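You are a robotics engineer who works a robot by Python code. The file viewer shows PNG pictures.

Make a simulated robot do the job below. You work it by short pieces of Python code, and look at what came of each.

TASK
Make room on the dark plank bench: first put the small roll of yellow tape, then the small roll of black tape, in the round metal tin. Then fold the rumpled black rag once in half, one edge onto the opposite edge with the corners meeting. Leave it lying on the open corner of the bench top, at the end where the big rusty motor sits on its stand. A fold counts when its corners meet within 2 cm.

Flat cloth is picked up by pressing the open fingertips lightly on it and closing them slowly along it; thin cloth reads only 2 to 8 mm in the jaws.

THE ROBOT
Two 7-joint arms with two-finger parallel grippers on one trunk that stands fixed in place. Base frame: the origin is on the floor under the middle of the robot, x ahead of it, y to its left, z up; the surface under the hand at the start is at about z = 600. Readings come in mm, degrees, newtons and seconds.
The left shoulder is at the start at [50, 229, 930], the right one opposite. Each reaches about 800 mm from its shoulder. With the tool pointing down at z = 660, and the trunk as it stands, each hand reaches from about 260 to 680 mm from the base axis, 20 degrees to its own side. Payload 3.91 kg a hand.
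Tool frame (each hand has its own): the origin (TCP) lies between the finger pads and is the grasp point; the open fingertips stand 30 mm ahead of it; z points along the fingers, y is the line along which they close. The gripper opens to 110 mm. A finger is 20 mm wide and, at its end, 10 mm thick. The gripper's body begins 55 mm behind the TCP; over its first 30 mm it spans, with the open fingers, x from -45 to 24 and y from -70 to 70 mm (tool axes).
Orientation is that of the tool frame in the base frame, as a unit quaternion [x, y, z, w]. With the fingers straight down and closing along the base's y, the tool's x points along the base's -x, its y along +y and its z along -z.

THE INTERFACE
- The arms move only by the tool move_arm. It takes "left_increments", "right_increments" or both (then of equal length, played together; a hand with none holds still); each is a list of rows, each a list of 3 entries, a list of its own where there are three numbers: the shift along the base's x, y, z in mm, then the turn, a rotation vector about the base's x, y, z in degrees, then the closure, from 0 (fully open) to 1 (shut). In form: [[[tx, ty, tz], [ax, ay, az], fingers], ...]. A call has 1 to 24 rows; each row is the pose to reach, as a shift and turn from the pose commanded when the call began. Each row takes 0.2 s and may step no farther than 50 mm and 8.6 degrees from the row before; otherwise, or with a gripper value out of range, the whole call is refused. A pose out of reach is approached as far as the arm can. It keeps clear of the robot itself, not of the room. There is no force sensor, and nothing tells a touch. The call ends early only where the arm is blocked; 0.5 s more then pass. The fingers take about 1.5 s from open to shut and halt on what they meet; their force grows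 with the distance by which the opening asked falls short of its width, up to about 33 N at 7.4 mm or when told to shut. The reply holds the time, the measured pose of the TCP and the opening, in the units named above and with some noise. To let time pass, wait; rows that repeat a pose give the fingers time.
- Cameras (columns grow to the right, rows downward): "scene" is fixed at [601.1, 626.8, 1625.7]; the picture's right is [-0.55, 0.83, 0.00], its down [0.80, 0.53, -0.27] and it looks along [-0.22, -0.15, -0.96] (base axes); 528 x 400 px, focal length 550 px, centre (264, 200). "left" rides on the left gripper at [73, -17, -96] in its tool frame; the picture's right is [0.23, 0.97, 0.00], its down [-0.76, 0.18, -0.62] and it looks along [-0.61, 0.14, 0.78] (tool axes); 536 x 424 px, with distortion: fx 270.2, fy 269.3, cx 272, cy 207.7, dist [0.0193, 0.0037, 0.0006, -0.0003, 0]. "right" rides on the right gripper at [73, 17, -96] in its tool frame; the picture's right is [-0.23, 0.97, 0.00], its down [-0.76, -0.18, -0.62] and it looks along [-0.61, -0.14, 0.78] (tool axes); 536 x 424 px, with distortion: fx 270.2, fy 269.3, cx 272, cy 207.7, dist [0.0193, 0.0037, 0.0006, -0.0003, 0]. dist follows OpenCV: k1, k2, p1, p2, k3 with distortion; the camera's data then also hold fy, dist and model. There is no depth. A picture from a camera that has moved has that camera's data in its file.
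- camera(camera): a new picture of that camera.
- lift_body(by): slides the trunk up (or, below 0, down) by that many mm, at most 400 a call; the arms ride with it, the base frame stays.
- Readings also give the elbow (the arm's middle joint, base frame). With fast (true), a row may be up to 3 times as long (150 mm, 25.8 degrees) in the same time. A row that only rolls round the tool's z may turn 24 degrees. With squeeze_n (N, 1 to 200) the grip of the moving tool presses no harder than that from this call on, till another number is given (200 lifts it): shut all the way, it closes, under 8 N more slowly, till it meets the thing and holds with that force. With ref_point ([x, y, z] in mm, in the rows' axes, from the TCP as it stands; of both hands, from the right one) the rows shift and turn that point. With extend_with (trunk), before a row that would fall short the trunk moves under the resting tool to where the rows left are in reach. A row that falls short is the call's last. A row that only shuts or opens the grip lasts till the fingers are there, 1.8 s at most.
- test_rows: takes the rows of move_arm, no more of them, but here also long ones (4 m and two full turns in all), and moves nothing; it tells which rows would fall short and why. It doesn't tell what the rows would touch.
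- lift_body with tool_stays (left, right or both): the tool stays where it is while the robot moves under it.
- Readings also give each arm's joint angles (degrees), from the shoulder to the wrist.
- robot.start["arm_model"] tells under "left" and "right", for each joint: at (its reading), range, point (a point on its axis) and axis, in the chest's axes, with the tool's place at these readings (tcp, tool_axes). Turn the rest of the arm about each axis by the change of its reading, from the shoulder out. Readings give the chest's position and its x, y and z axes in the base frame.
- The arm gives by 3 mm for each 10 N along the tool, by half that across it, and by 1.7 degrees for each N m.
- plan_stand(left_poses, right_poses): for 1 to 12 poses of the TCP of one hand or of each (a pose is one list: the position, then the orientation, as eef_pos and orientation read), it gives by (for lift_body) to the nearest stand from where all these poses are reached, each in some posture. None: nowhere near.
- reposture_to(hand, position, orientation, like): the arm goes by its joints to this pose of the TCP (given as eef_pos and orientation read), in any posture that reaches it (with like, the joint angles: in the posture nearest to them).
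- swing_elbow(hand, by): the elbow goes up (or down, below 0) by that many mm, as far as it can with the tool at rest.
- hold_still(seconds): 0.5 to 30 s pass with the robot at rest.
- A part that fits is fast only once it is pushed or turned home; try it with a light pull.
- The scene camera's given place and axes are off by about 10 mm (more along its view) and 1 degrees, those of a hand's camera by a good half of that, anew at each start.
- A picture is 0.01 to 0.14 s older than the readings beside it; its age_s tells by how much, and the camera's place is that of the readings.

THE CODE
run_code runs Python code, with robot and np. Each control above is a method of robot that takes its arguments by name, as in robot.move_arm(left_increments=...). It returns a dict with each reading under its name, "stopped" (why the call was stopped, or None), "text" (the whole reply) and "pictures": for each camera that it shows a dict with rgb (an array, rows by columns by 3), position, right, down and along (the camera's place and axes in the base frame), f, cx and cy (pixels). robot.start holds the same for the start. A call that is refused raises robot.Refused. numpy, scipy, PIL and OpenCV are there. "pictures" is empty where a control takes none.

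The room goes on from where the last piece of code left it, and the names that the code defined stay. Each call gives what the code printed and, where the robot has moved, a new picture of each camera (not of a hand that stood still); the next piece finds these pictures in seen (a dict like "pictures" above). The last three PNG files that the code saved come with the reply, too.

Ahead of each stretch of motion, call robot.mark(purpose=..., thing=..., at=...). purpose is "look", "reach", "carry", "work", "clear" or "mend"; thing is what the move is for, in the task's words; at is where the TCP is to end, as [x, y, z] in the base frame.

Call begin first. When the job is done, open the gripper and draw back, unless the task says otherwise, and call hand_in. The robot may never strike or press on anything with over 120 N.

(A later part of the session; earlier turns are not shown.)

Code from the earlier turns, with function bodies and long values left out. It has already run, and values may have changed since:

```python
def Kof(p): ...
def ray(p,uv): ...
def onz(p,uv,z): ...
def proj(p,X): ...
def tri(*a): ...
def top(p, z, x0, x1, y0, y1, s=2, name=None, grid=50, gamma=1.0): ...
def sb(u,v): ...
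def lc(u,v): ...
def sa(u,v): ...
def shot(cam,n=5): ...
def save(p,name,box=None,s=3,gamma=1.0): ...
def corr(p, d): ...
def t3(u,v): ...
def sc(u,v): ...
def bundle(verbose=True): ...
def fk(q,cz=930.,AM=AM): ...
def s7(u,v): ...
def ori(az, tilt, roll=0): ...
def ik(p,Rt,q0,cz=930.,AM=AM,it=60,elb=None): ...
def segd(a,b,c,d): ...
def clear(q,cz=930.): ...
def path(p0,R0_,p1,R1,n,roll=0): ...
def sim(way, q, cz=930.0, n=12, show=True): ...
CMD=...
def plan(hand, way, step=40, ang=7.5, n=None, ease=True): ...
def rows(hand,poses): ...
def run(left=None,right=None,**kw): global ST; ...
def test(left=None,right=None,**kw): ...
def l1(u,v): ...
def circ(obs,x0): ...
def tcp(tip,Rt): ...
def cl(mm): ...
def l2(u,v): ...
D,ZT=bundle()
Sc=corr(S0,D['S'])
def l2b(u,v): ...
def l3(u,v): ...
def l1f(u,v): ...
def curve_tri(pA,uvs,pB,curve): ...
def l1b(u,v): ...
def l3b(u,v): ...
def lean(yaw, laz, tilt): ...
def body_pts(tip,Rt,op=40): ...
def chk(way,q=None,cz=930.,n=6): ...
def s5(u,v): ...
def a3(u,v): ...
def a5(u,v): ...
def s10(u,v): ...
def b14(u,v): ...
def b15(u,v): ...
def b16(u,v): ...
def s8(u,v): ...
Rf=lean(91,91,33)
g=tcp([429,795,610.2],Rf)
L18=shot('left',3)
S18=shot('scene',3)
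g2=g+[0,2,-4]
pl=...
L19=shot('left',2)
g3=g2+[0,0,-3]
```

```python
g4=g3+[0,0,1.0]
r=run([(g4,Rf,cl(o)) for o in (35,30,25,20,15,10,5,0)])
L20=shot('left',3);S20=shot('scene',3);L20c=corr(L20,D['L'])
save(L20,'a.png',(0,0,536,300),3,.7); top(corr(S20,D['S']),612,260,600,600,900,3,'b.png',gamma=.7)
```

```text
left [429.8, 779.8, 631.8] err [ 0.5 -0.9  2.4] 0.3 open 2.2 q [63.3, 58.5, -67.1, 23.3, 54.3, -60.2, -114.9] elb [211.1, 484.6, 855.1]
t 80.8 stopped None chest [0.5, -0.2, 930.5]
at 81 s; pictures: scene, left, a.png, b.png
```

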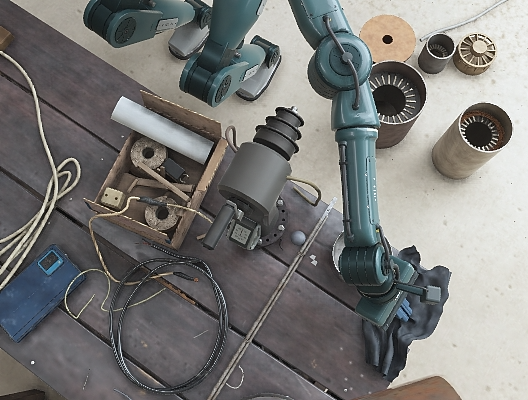

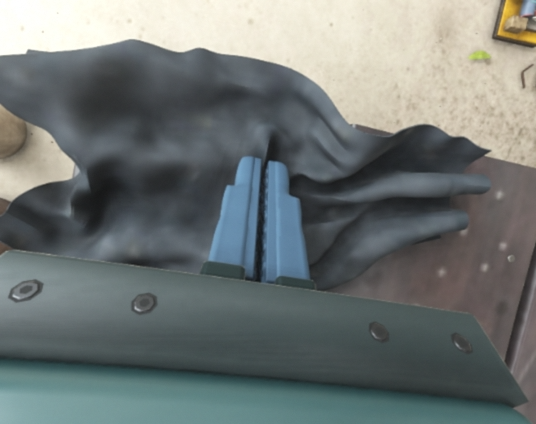

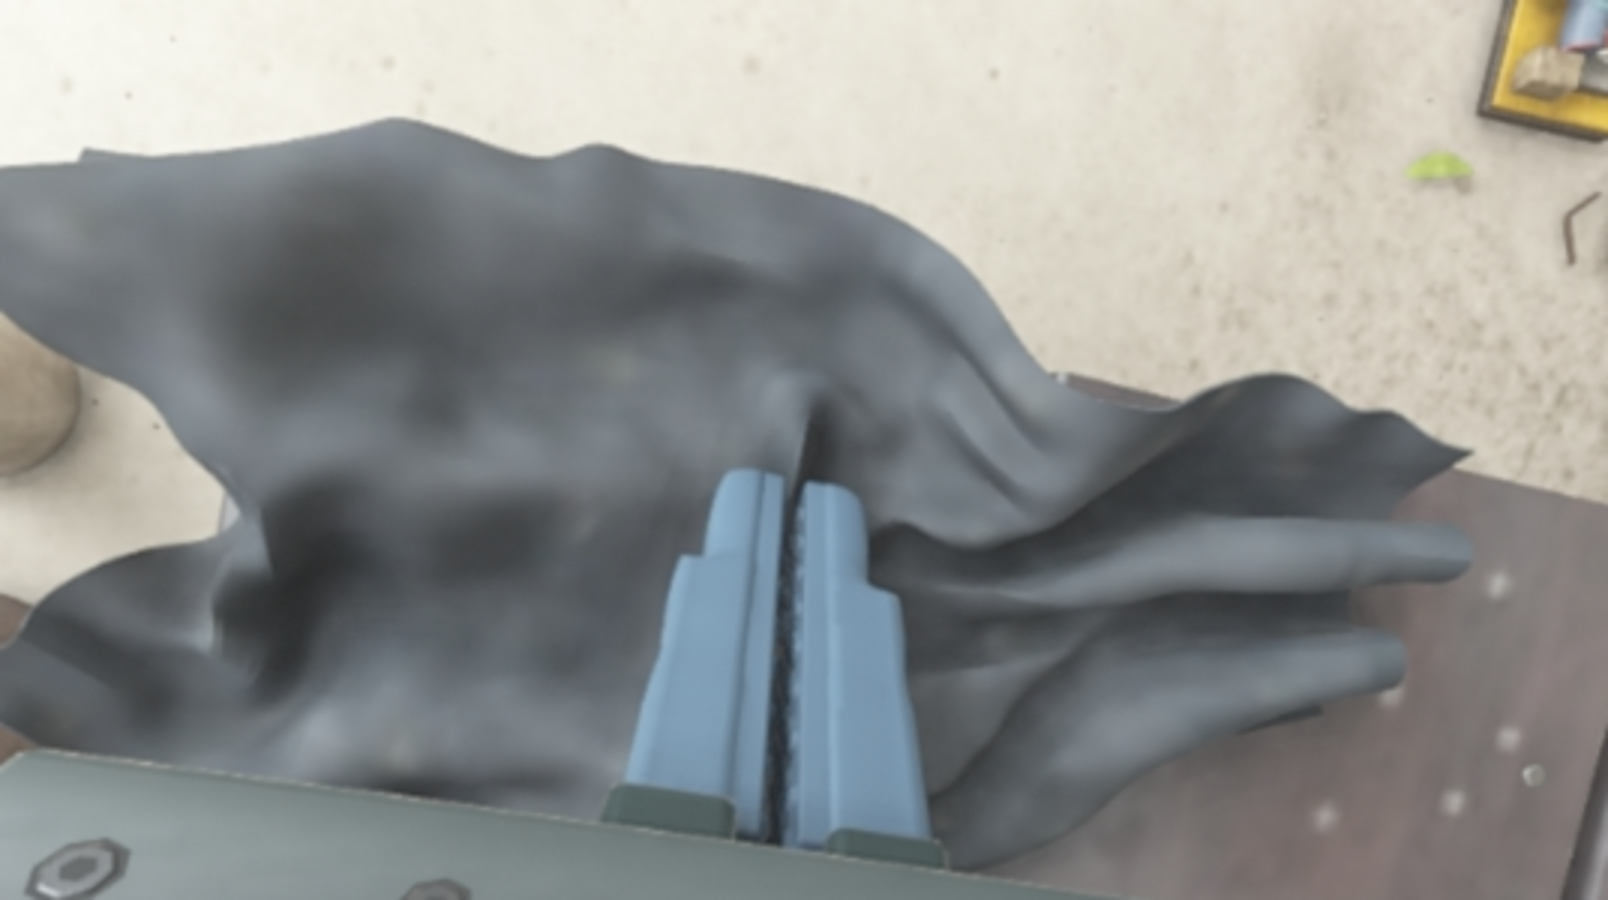

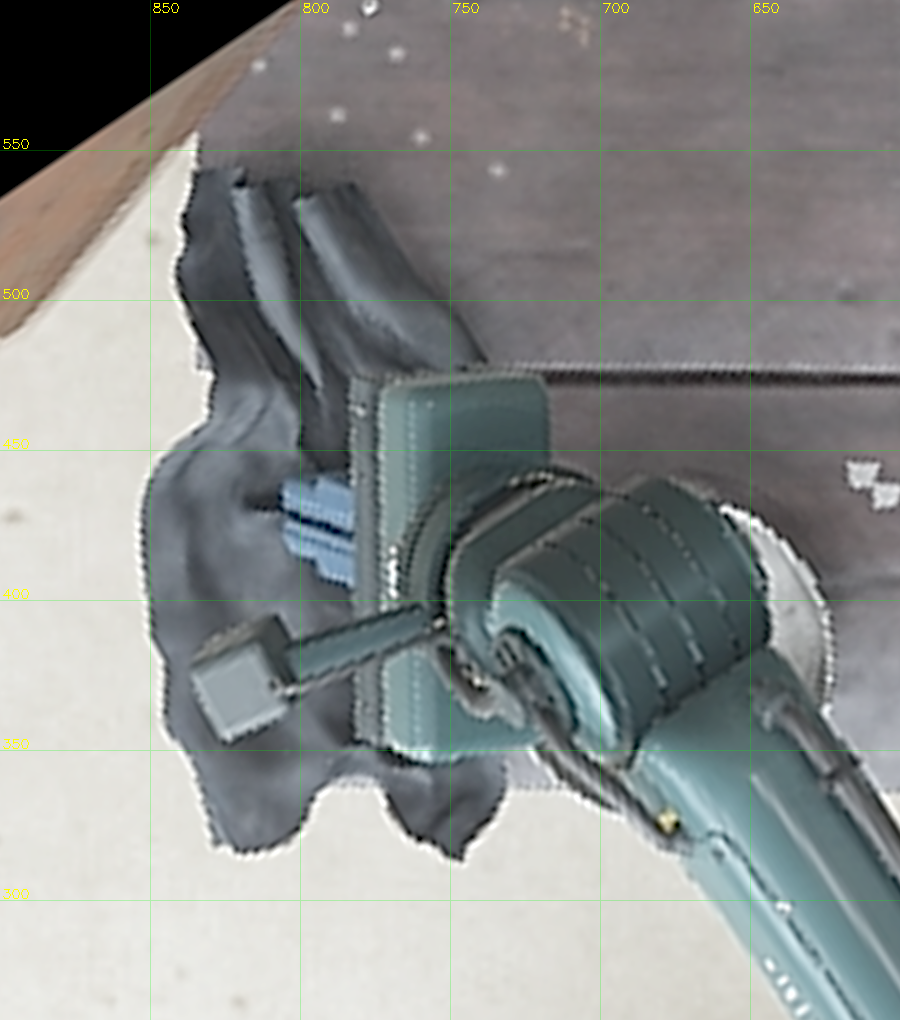

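```python
Rl=lean(90,78,31)
W=[((430,793,650),Rf),((432,783,700),lean(90,85,32)),((434,778,750),Rl)]
chk(W)
w=[(tcp(t,r_),r_,None) for t,r_ in W]
pl=plan('left',w,step=16,ang=5)
robot.mark(purpose='work',thing='rumpled black rag',at=w[-1][0].round().tolist())
r=run(pl)
L21=shot('left',2);S21=shot('scene',2);L21c=corr(L21,D['L'])
save(L21,'a.png',(60,0,500,300),3,.7); save(S21,'b.png',(330,230,490,390),7,.7)
```

```text
[430 793 650] q [  66.   65.  -67.   35.   53.  -67. -112.] e 0.0 elb [189. 502. 877.] wr [432. 673. 835.] clr [121, 71, 128] body 128 lowz 697.0
[432 783 700] q [  69.   71.  -66.   47.   54.  -73. -111.] e 0.0 elb [161. 517. 896.] wr [422. 667. 887.] clr [154, 90, 123] body 118 lowz 747.0
[434 778 750] q [  74.   75.  -63.   51.   55.  -77. -113.] e 0.0 elb [148. 523. 911.] wr [410. 667. 939.] clr [172, 117, 143] body 119 lowz 798.0
left [432.4, 762.7, 774.8] err [ 1.6 -0.2 -0.9] 0.1 open 2.2 q [72.4, 74.3, -61.0, 51.0, 53.8, -77.7, -113.8] elb [145.7, 524.8, 908.7]
t 83.4 stopped None chest [-0.2, 0.2, 930.3]
at 85 s; pictures: scene, left, a.png, b.png
```

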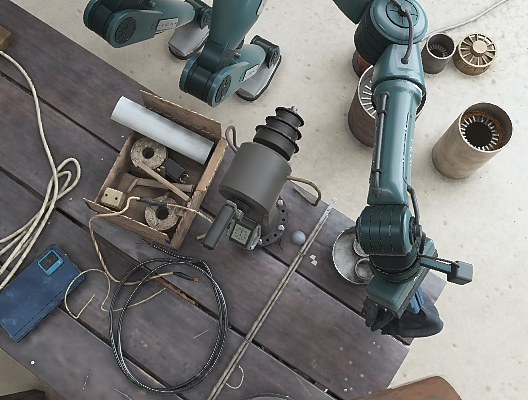

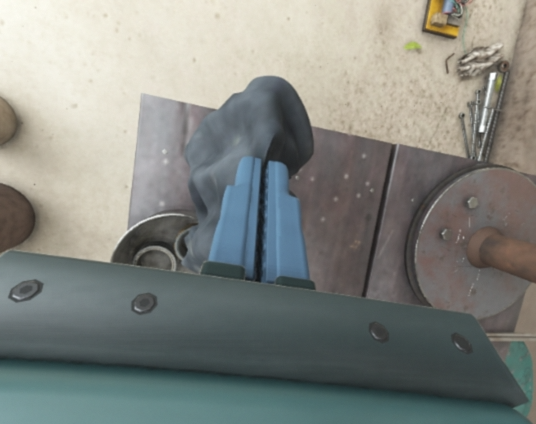

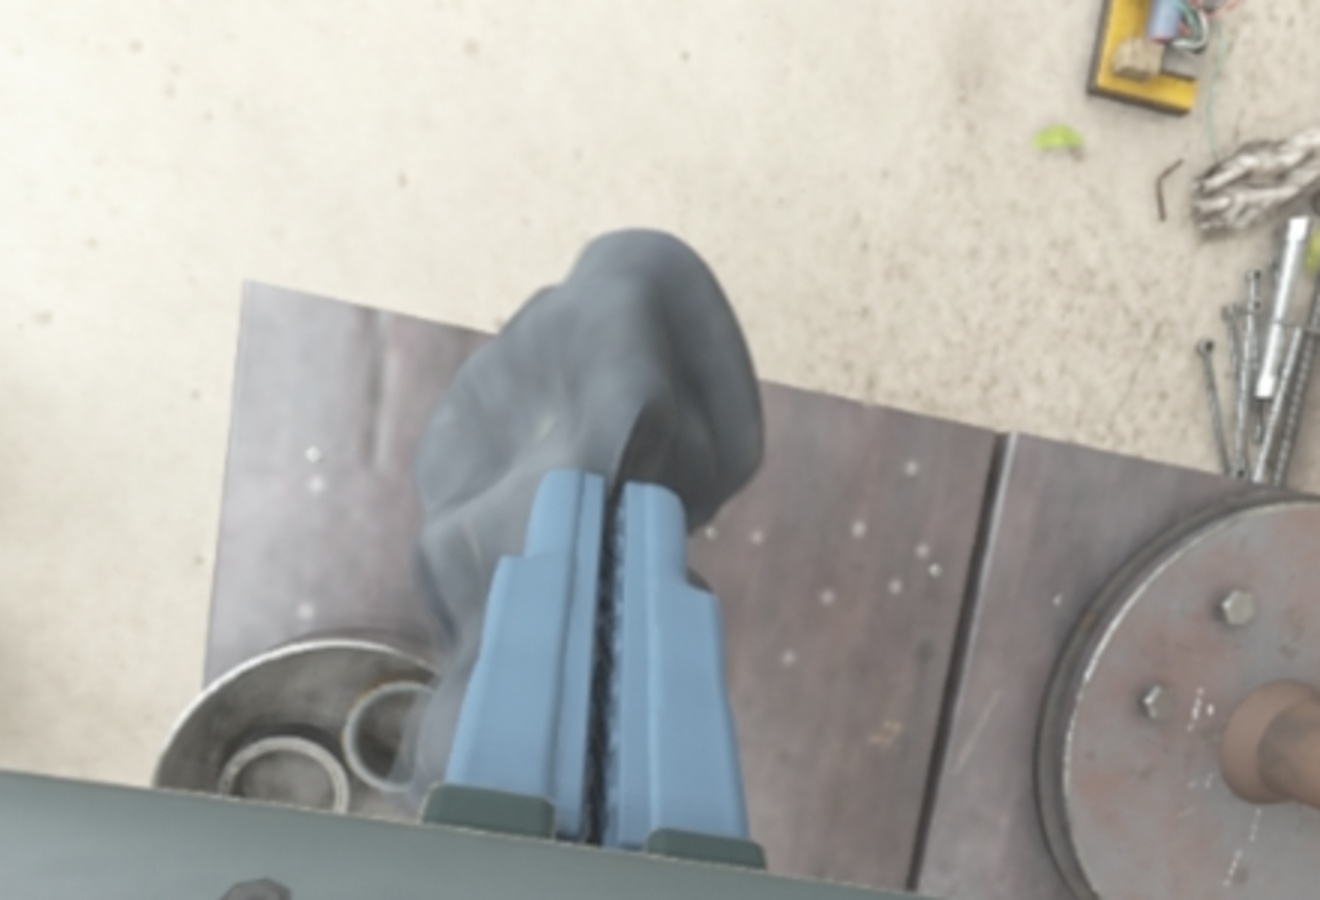

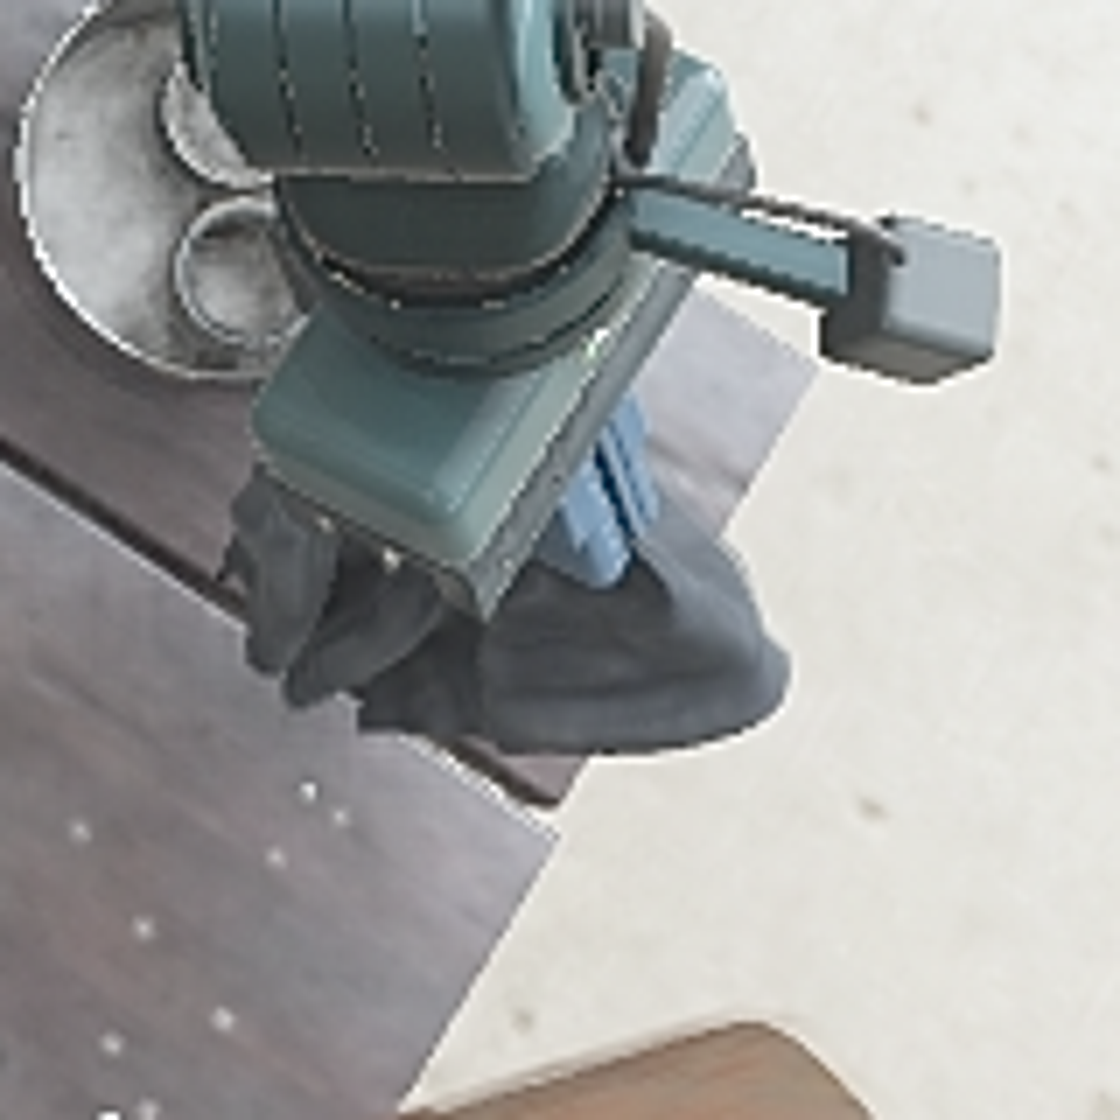

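```python
rr=robot.camera(camera='left'); print(rr['text'])
L22=shot('left',2);S22=shot('scene',2);L22c=corr(L22,D['L'])
save(L22,'a.png',(120,50,380,300),5,.6); save(S22,'b.png',(330,230,490,390),7,.6)
def s7b(u,v): return (330+u/7-.5,230+v/7-.5)
for n,a in dict(Br=(222,575),ridgeR=(265,668),ridgeL=(295,705),Bl=(358,730),creaseL=(790,680)).items():
    print(n,[onz(Sc,s7b(*a),z).round().tolist() for z in (630,660,740)])
print('crease left',tri((Sc,s7b(790,680)),(L22c,(273,76))))
print(CMD['left'][0],CMD['left'][2])
```

```text
taken
Br [[472.0, 729.0, 630.0], [476.0, 725.0, 660.0], [487.0, 717.0, 740.0]]
ridgeR [[485.0, 749.0, 630.0], [489.0, 746.0, 660.0], [498.0, 736.0, 740.0]]
ridgeL [[489.0, 760.0, 630.0], [492.0, 756.0, 660.0], [502.0, 745.0, 740.0]]
Bl [[485.0, 776.0, 630.0], [489.0, 772.0, 660.0], [498.0, 760.0, 740.0]]
creaseL [[415.0, 859.0, 630.0], [421.0, 852.0, 660.0], [436.0, 833.0, 740.0]]
crease left (array([436. , 832. , 738.7]), [1.2, 1.2])
[430.78752689 762.88650228 775.71501902] 1.0
at 88 s; pictures: a.png, b.png
```

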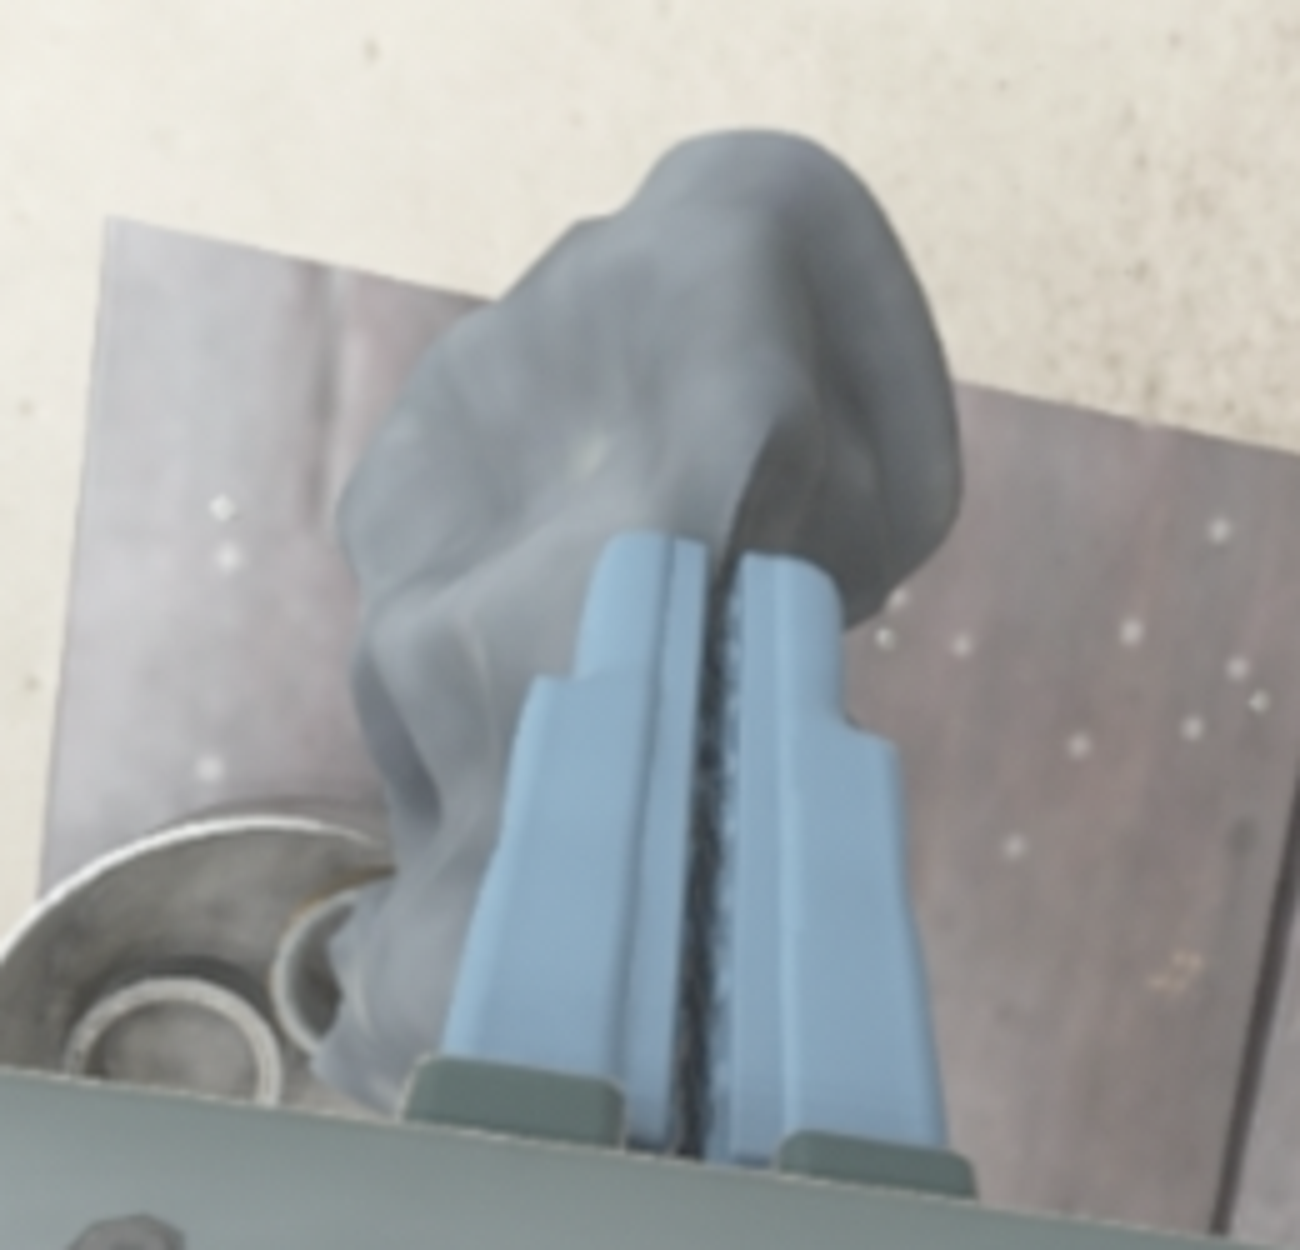

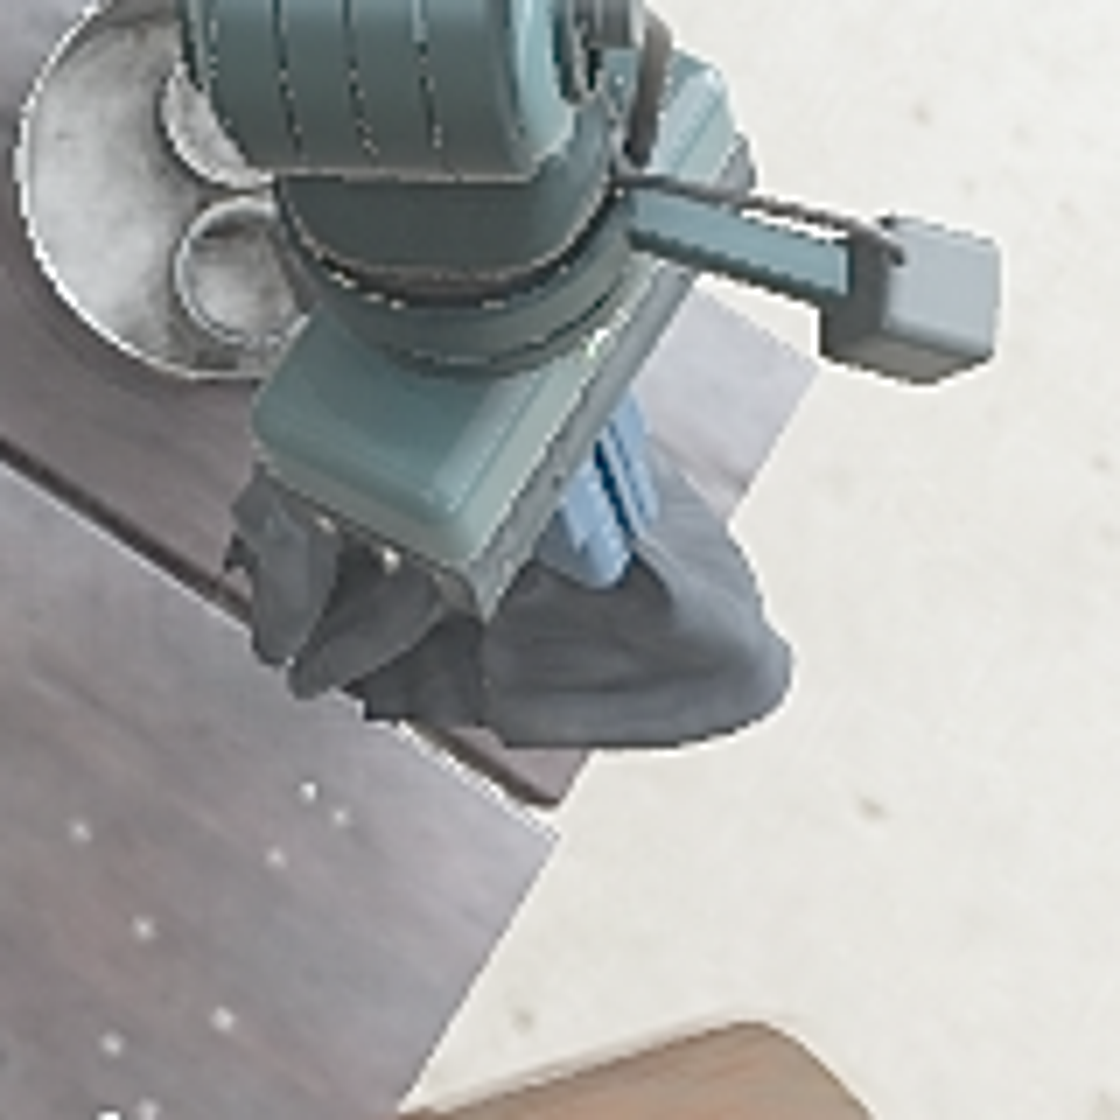

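```python
W=[((395,805,752),lean(82,75,30)),((360,824,738),lean(75,72,30)),((361,824,712),lean(75,72,30)),((385,819,720),lean(75,72,30)),((412,812,723),lean(75,70,31)),((445,802,718),lean(74,62,33)),
   ((478,791,699),lean(72,55,36)),((505,782,670),lean(70,48,39)),((522,776,642),lean(68,45,41)),((530,772,630),lean(68,43,42))]
chk(W,n=3)
w=[(tcp(t,r_),r_,None) for t,r_ in W]
pl=plan('left',w,step=20,ang=5);print(len(pl));test(pl[:24])
```

```text
[395 805 752] q [  70.   80.  -61.   52.   60.  -75. -126.] e 0.0 elb [118. 532. 916.] wr [367. 699. 943.] clr [203, 156, 172] body 144 lowz 802.0
[360 824 738] q [  65.   87.  -62.   53.   68.  -68. -135.] e 0.0 elb [ 87. 537. 923.] wr [326. 719. 929.] clr [232, 186, 193] body 164 lowz 789.0
[361 824 712] q [  62.   86.  -65.   53.   70.  -64. -133.] e 0.0 elb [ 89. 537. 919.] wr [327. 719. 903.] clr [230, 178, 185] body 159 lowz 763.0
[385 819 720] q [  66.   82.  -63.   49.   66.  -67. -134.] e 0.0 elb [111. 533. 912.] wr [351. 714. 911.] clr [208, 162, 176] body 153 lowz 771.0
[412 812 723] q [  68.   78.  -62.   47.   63.  -67. -134.] e 0.0 elb [131. 528. 907.] wr [373. 706. 912.] clr [188, 144, 164] body 147 lowz 772.0
[445 802 718] q [  67.   75.  -62.   46.   63.  -63. -133.] e 0.0 elb [142. 524. 902.] wr [389. 696. 903.] clr [176, 127, 152] body 142 lowz 763.0
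[478 791 699] q [  65.   73.  -62.   45.   64.  -56. -132.] e 0.0 elb [153. 519. 892.] wr [404. 685. 877.] clr [162, 106, 136] body 138 lowz 739.0
[505 782 670] q [  61.   69.  -62.   41.   67.  -47. -133.] e 0.0 elb [165. 513. 878.] wr [412. 679. 841.] clr [147, 89, 128] body 139 lowz 706.0
[522 776 642] q [  59.   66.  -61.   37.   69.  -41. -136.] e 0.0 elb [178. 504. 863.] wr [420. 674. 808.] clr [131, 72, 123] body 143 lowz 674.0
[530 772 630] q [  57.   64.  -61.   35.   70.  -38. -137.] e 0.0 elb [184. 499. 856.] wr [422. 672. 793.] clr [124, 64, 121] body 145 lowz 660.0
18
every row is in reach
at 88 s; pictures: scene
```

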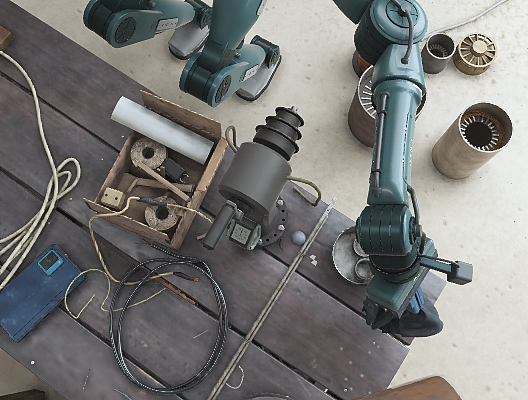

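```python
pl=plan('left',w[:3],step=16,ang=4)
robot.mark(purpose='work',thing='rumpled black rag',at=w[2][0].round().tolist())
r=run(pl)
L23=shot('left',2);S23=shot('scene',2);L23c=corr(L23,D['L'])
save(L23,'a.png',(120,50,420,300),4,.6); save(S23,'b.png',(340,220,500,380),7,.6)
```

```text
left [355.7, 809.7, 738.5] err [-0.7 -0.   0.5] 0.2 open 2.2 q [61.1, 86.0, -63.4, 52.9, 69.5, -64.2, -133.4] elb [87.9, 536.0, 918.2]
t 90.2 stopped None chest [-0.2, 0.2, 930.3]
at 91 s; pictures: scene, left, a.png, b.png
```

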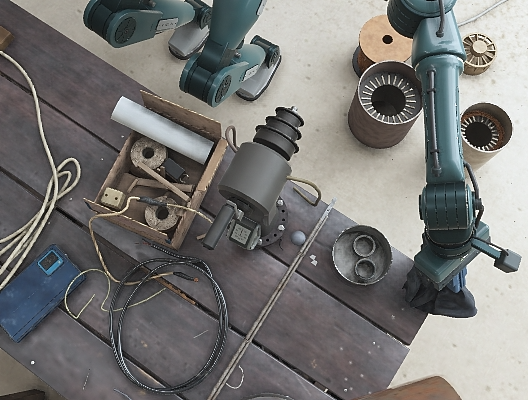

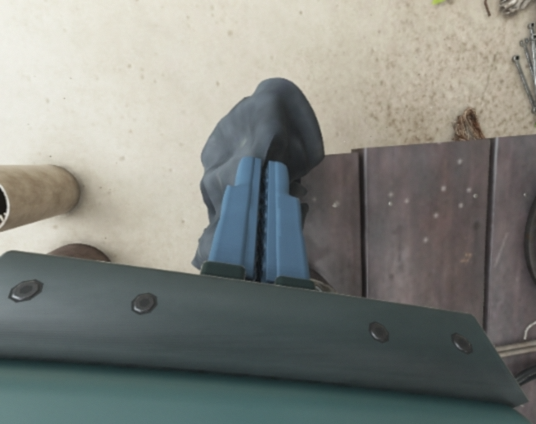

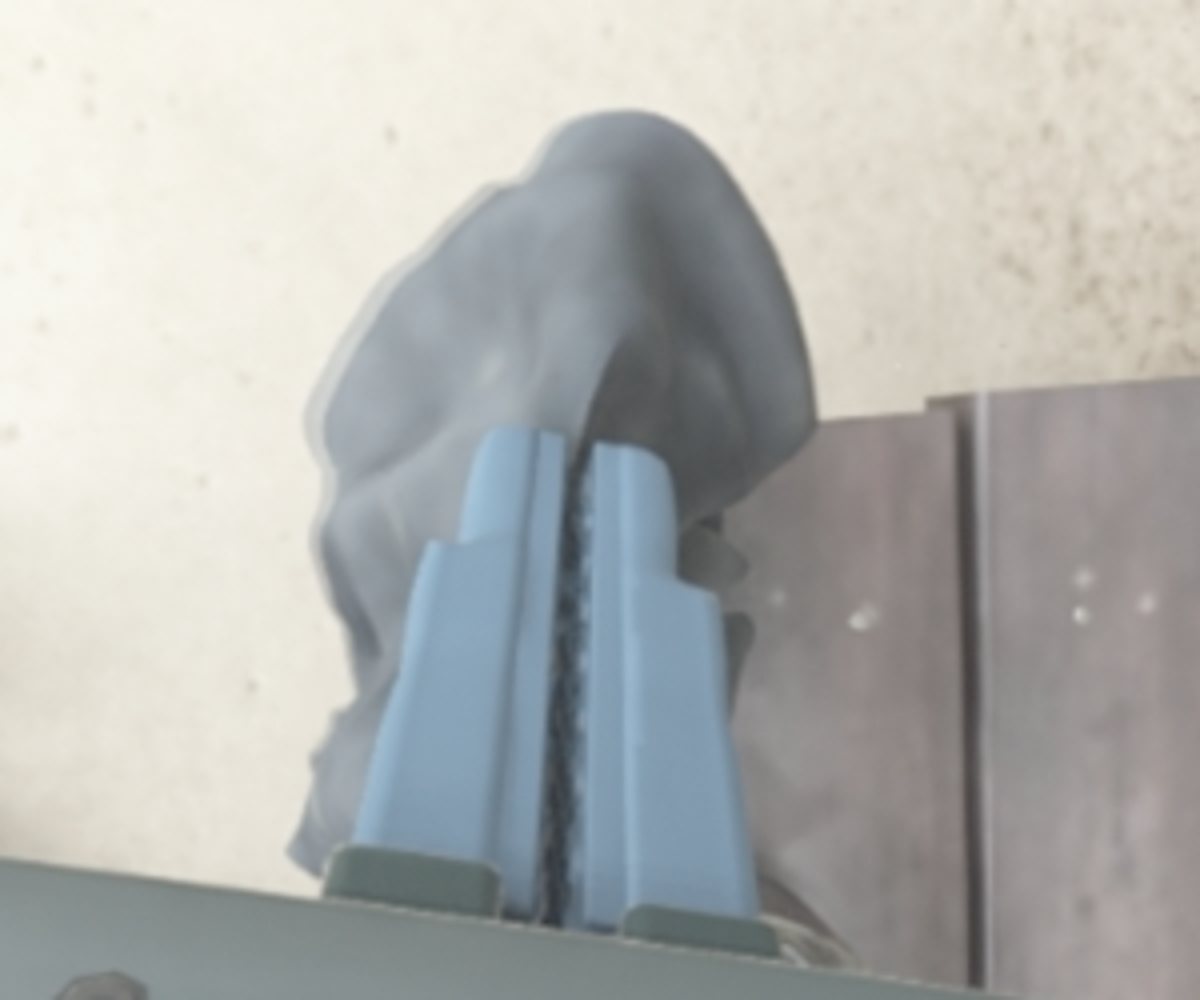

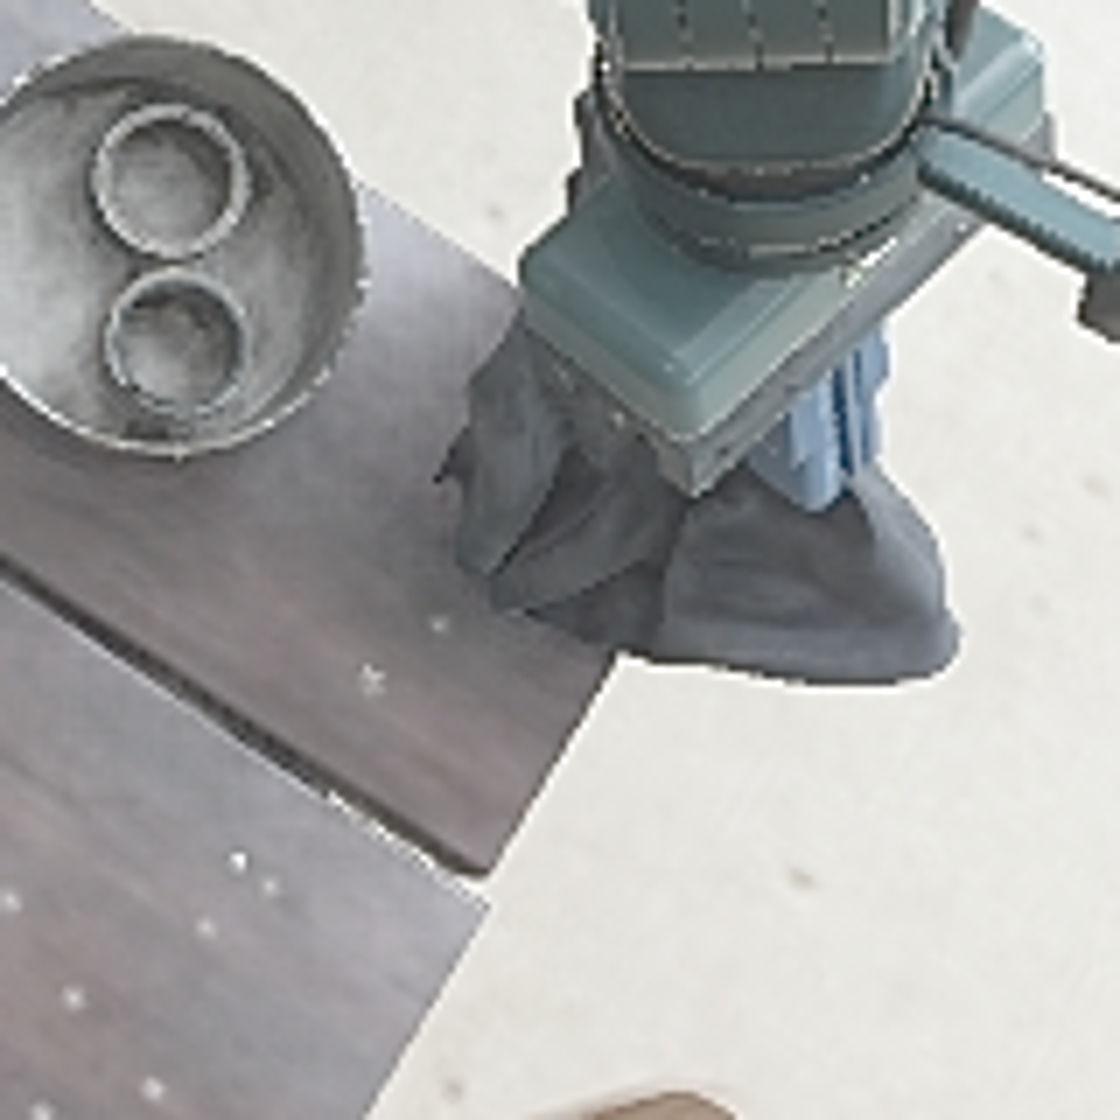

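```python
W[3]=((385,819,718),W[3][1]);W[4]=((412,812,720),W[4][1]);W[5]=((445,802,715),W[5][1]);W[6]=((475,791,696),W[6][1])
w=[(tcp(t,r_),r_,None) for t,r_ in W]
pl=plan('left',w[3:7],step=14,ang=4)
robot.mark(purpose='work',thing='rumpled black rag',at=w[6][0].round().tolist())
r=run(pl)
L24=shot('left',2);S24=shot('scene',2);L24c=corr(L24,D['L'])
save(L24,'a.png',(20,30,420,300),4,.6); save(S24,'b.png',(320,230,480,390),7,.6)
```

```text
left [463.7, 777.8, 719.8] err [-1.2  1.2 -0.5] 0.2 open 2.2 q [65.9, 73.6, -65.6, 45.5, 66.4, -54.4, -130.9] elb [149.0, 522.4, 896.0]
t 93.1 stopped None chest [-0.2, 0.2, 930.5]
at 93 s; pictures: scene, left, a.png, b.png
```

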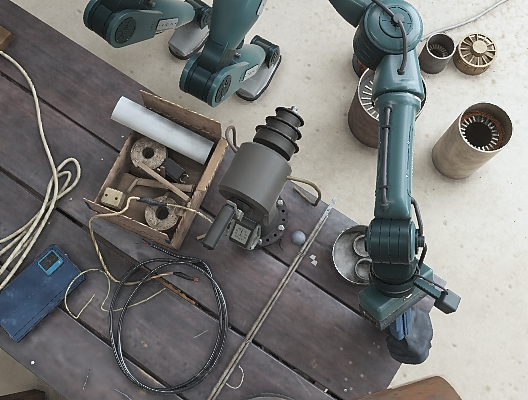

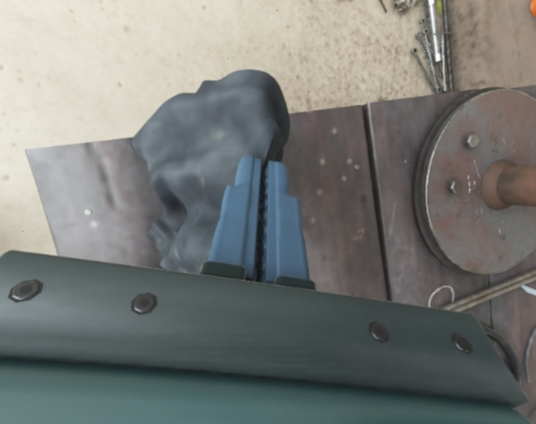

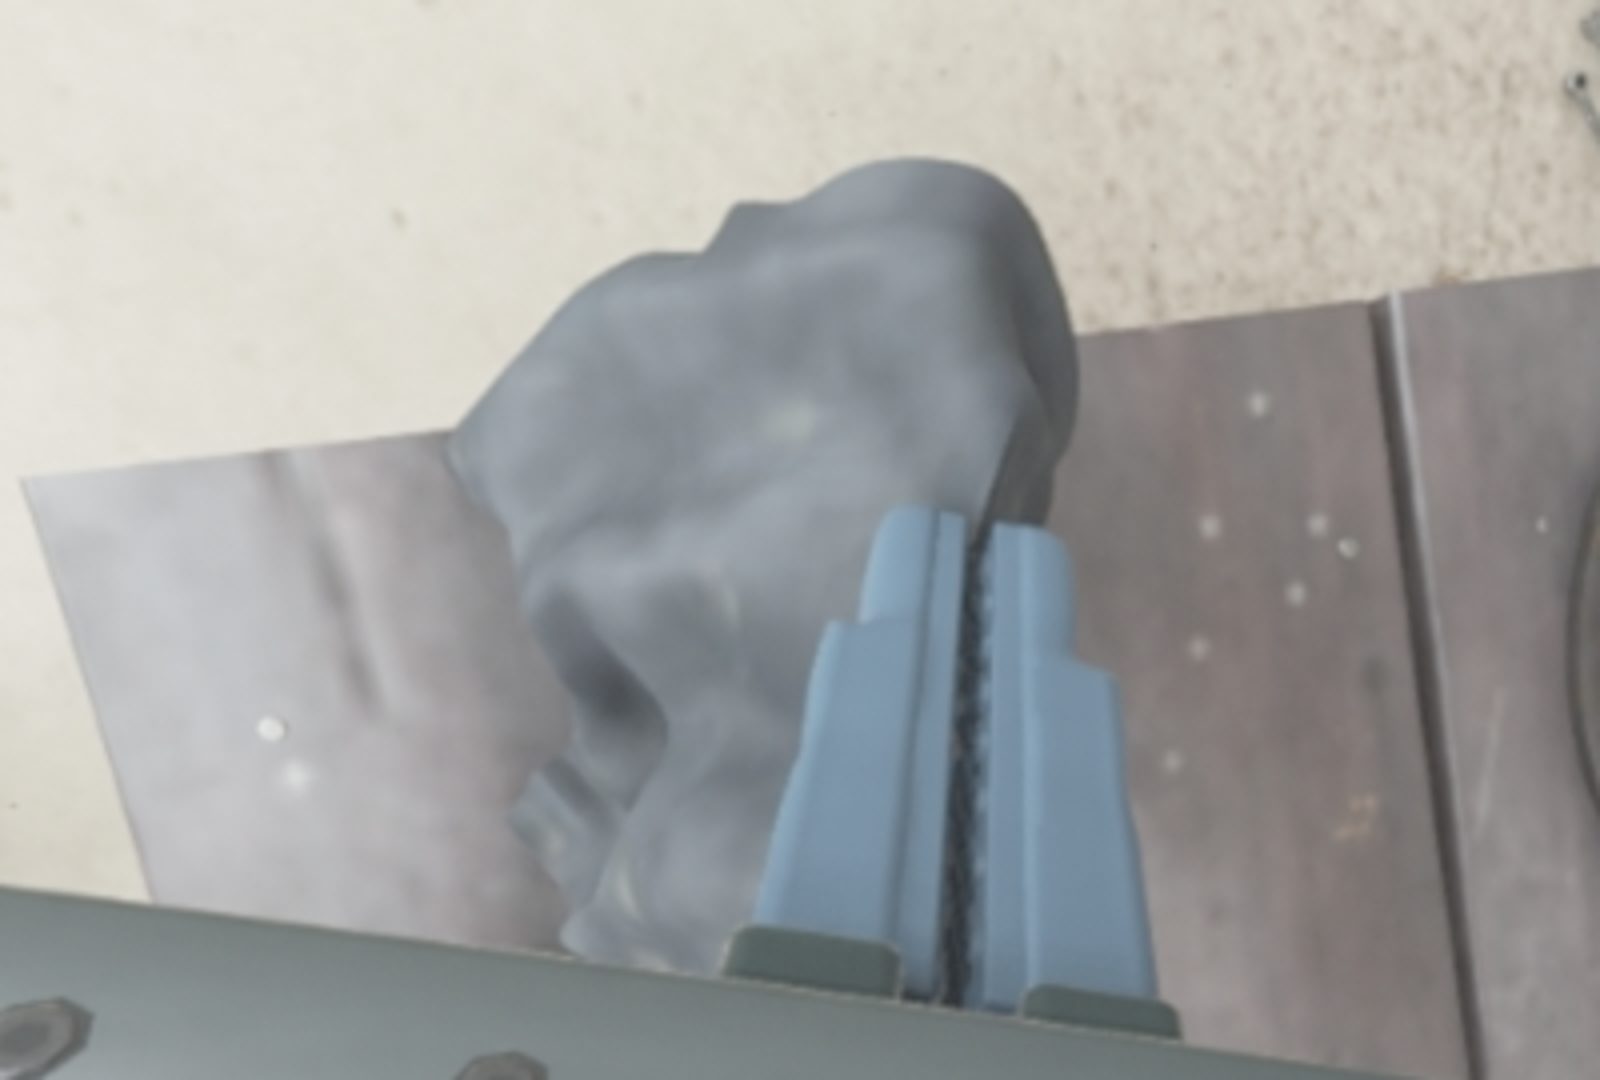

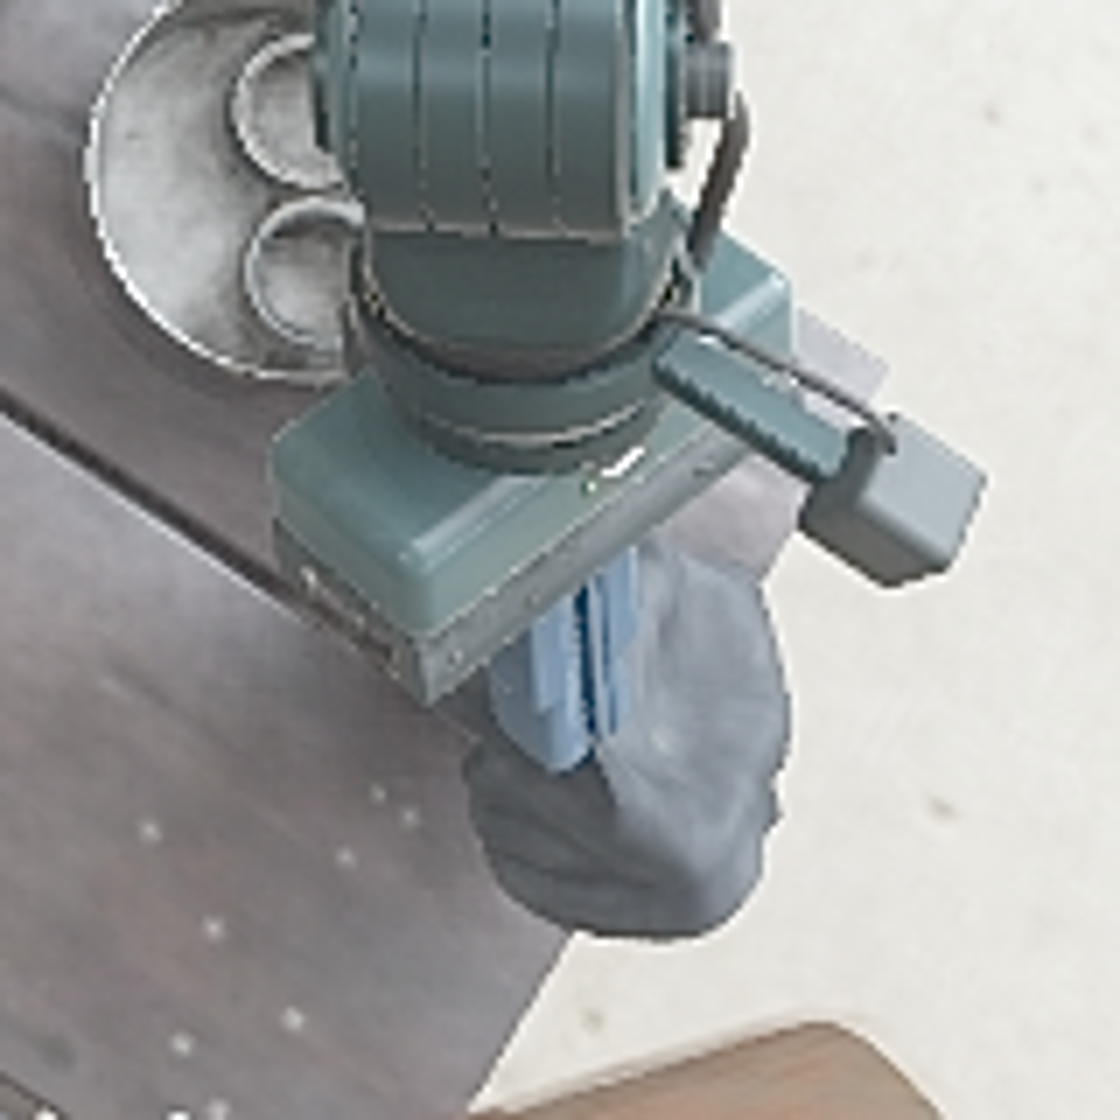

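```python
W2=[((500,778,670),lean(68,46,38)),((517,765,644),lean(65,40,40)),((526,756,631),lean(63,35,41))]
chk(W2,n=3)
w=[(tcp(t,r_),r_,None) for t,r_ in W2]
pl=plan('left',w,step=14,ang=4)
robot.mark(purpose='work',thing='rumpled black rag',at=w[-1][0].round().tolist())
r=run(pl)
L25=shot('left',2);S25=shot('scene',2);L25c=corr(L25,D['L'])
save(L25,'a.png',(20,30,420,300),4,.6); save(S25,'b.png',(320,230,480,390),7,.6)
```

```text
[500 778 670] q [  62.   71.  -65.   43.   71.  -47. -135.] e 0.0 elb [157. 517. 883.] wr [406. 681. 843.] clr [156, 95, 128] body 136 lowz 707.0
[517 765 644] q [  58.   69.  -64.   42.   75.  -40. -139.] e 0.0 elb [162. 513. 871.] wr [409. 674. 813.] clr [149, 82, 120] body 135 lowz 677.0
[526 756 631] q [  56.   68.  -63.   41.   80.  -37. -144.] e 0.0 elb [164. 510. 864.] wr [408. 673. 797.] clr [146, 78, 117] body 135 lowz 661.0
left [510.0, 743.2, 653.2] err [ 0.1 -1.5 -0.4] 0.1 open 2.2 q [55.4, 67.9, -62.0, 40.7, 79.7, -36.8, -143.6] elb [165.1, 506.6, 861.4]
t 95.0 stopped None chest [-0.1, 0.2, 930.5]
at 95 s; pictures: scene, left, a.png, b.png
```

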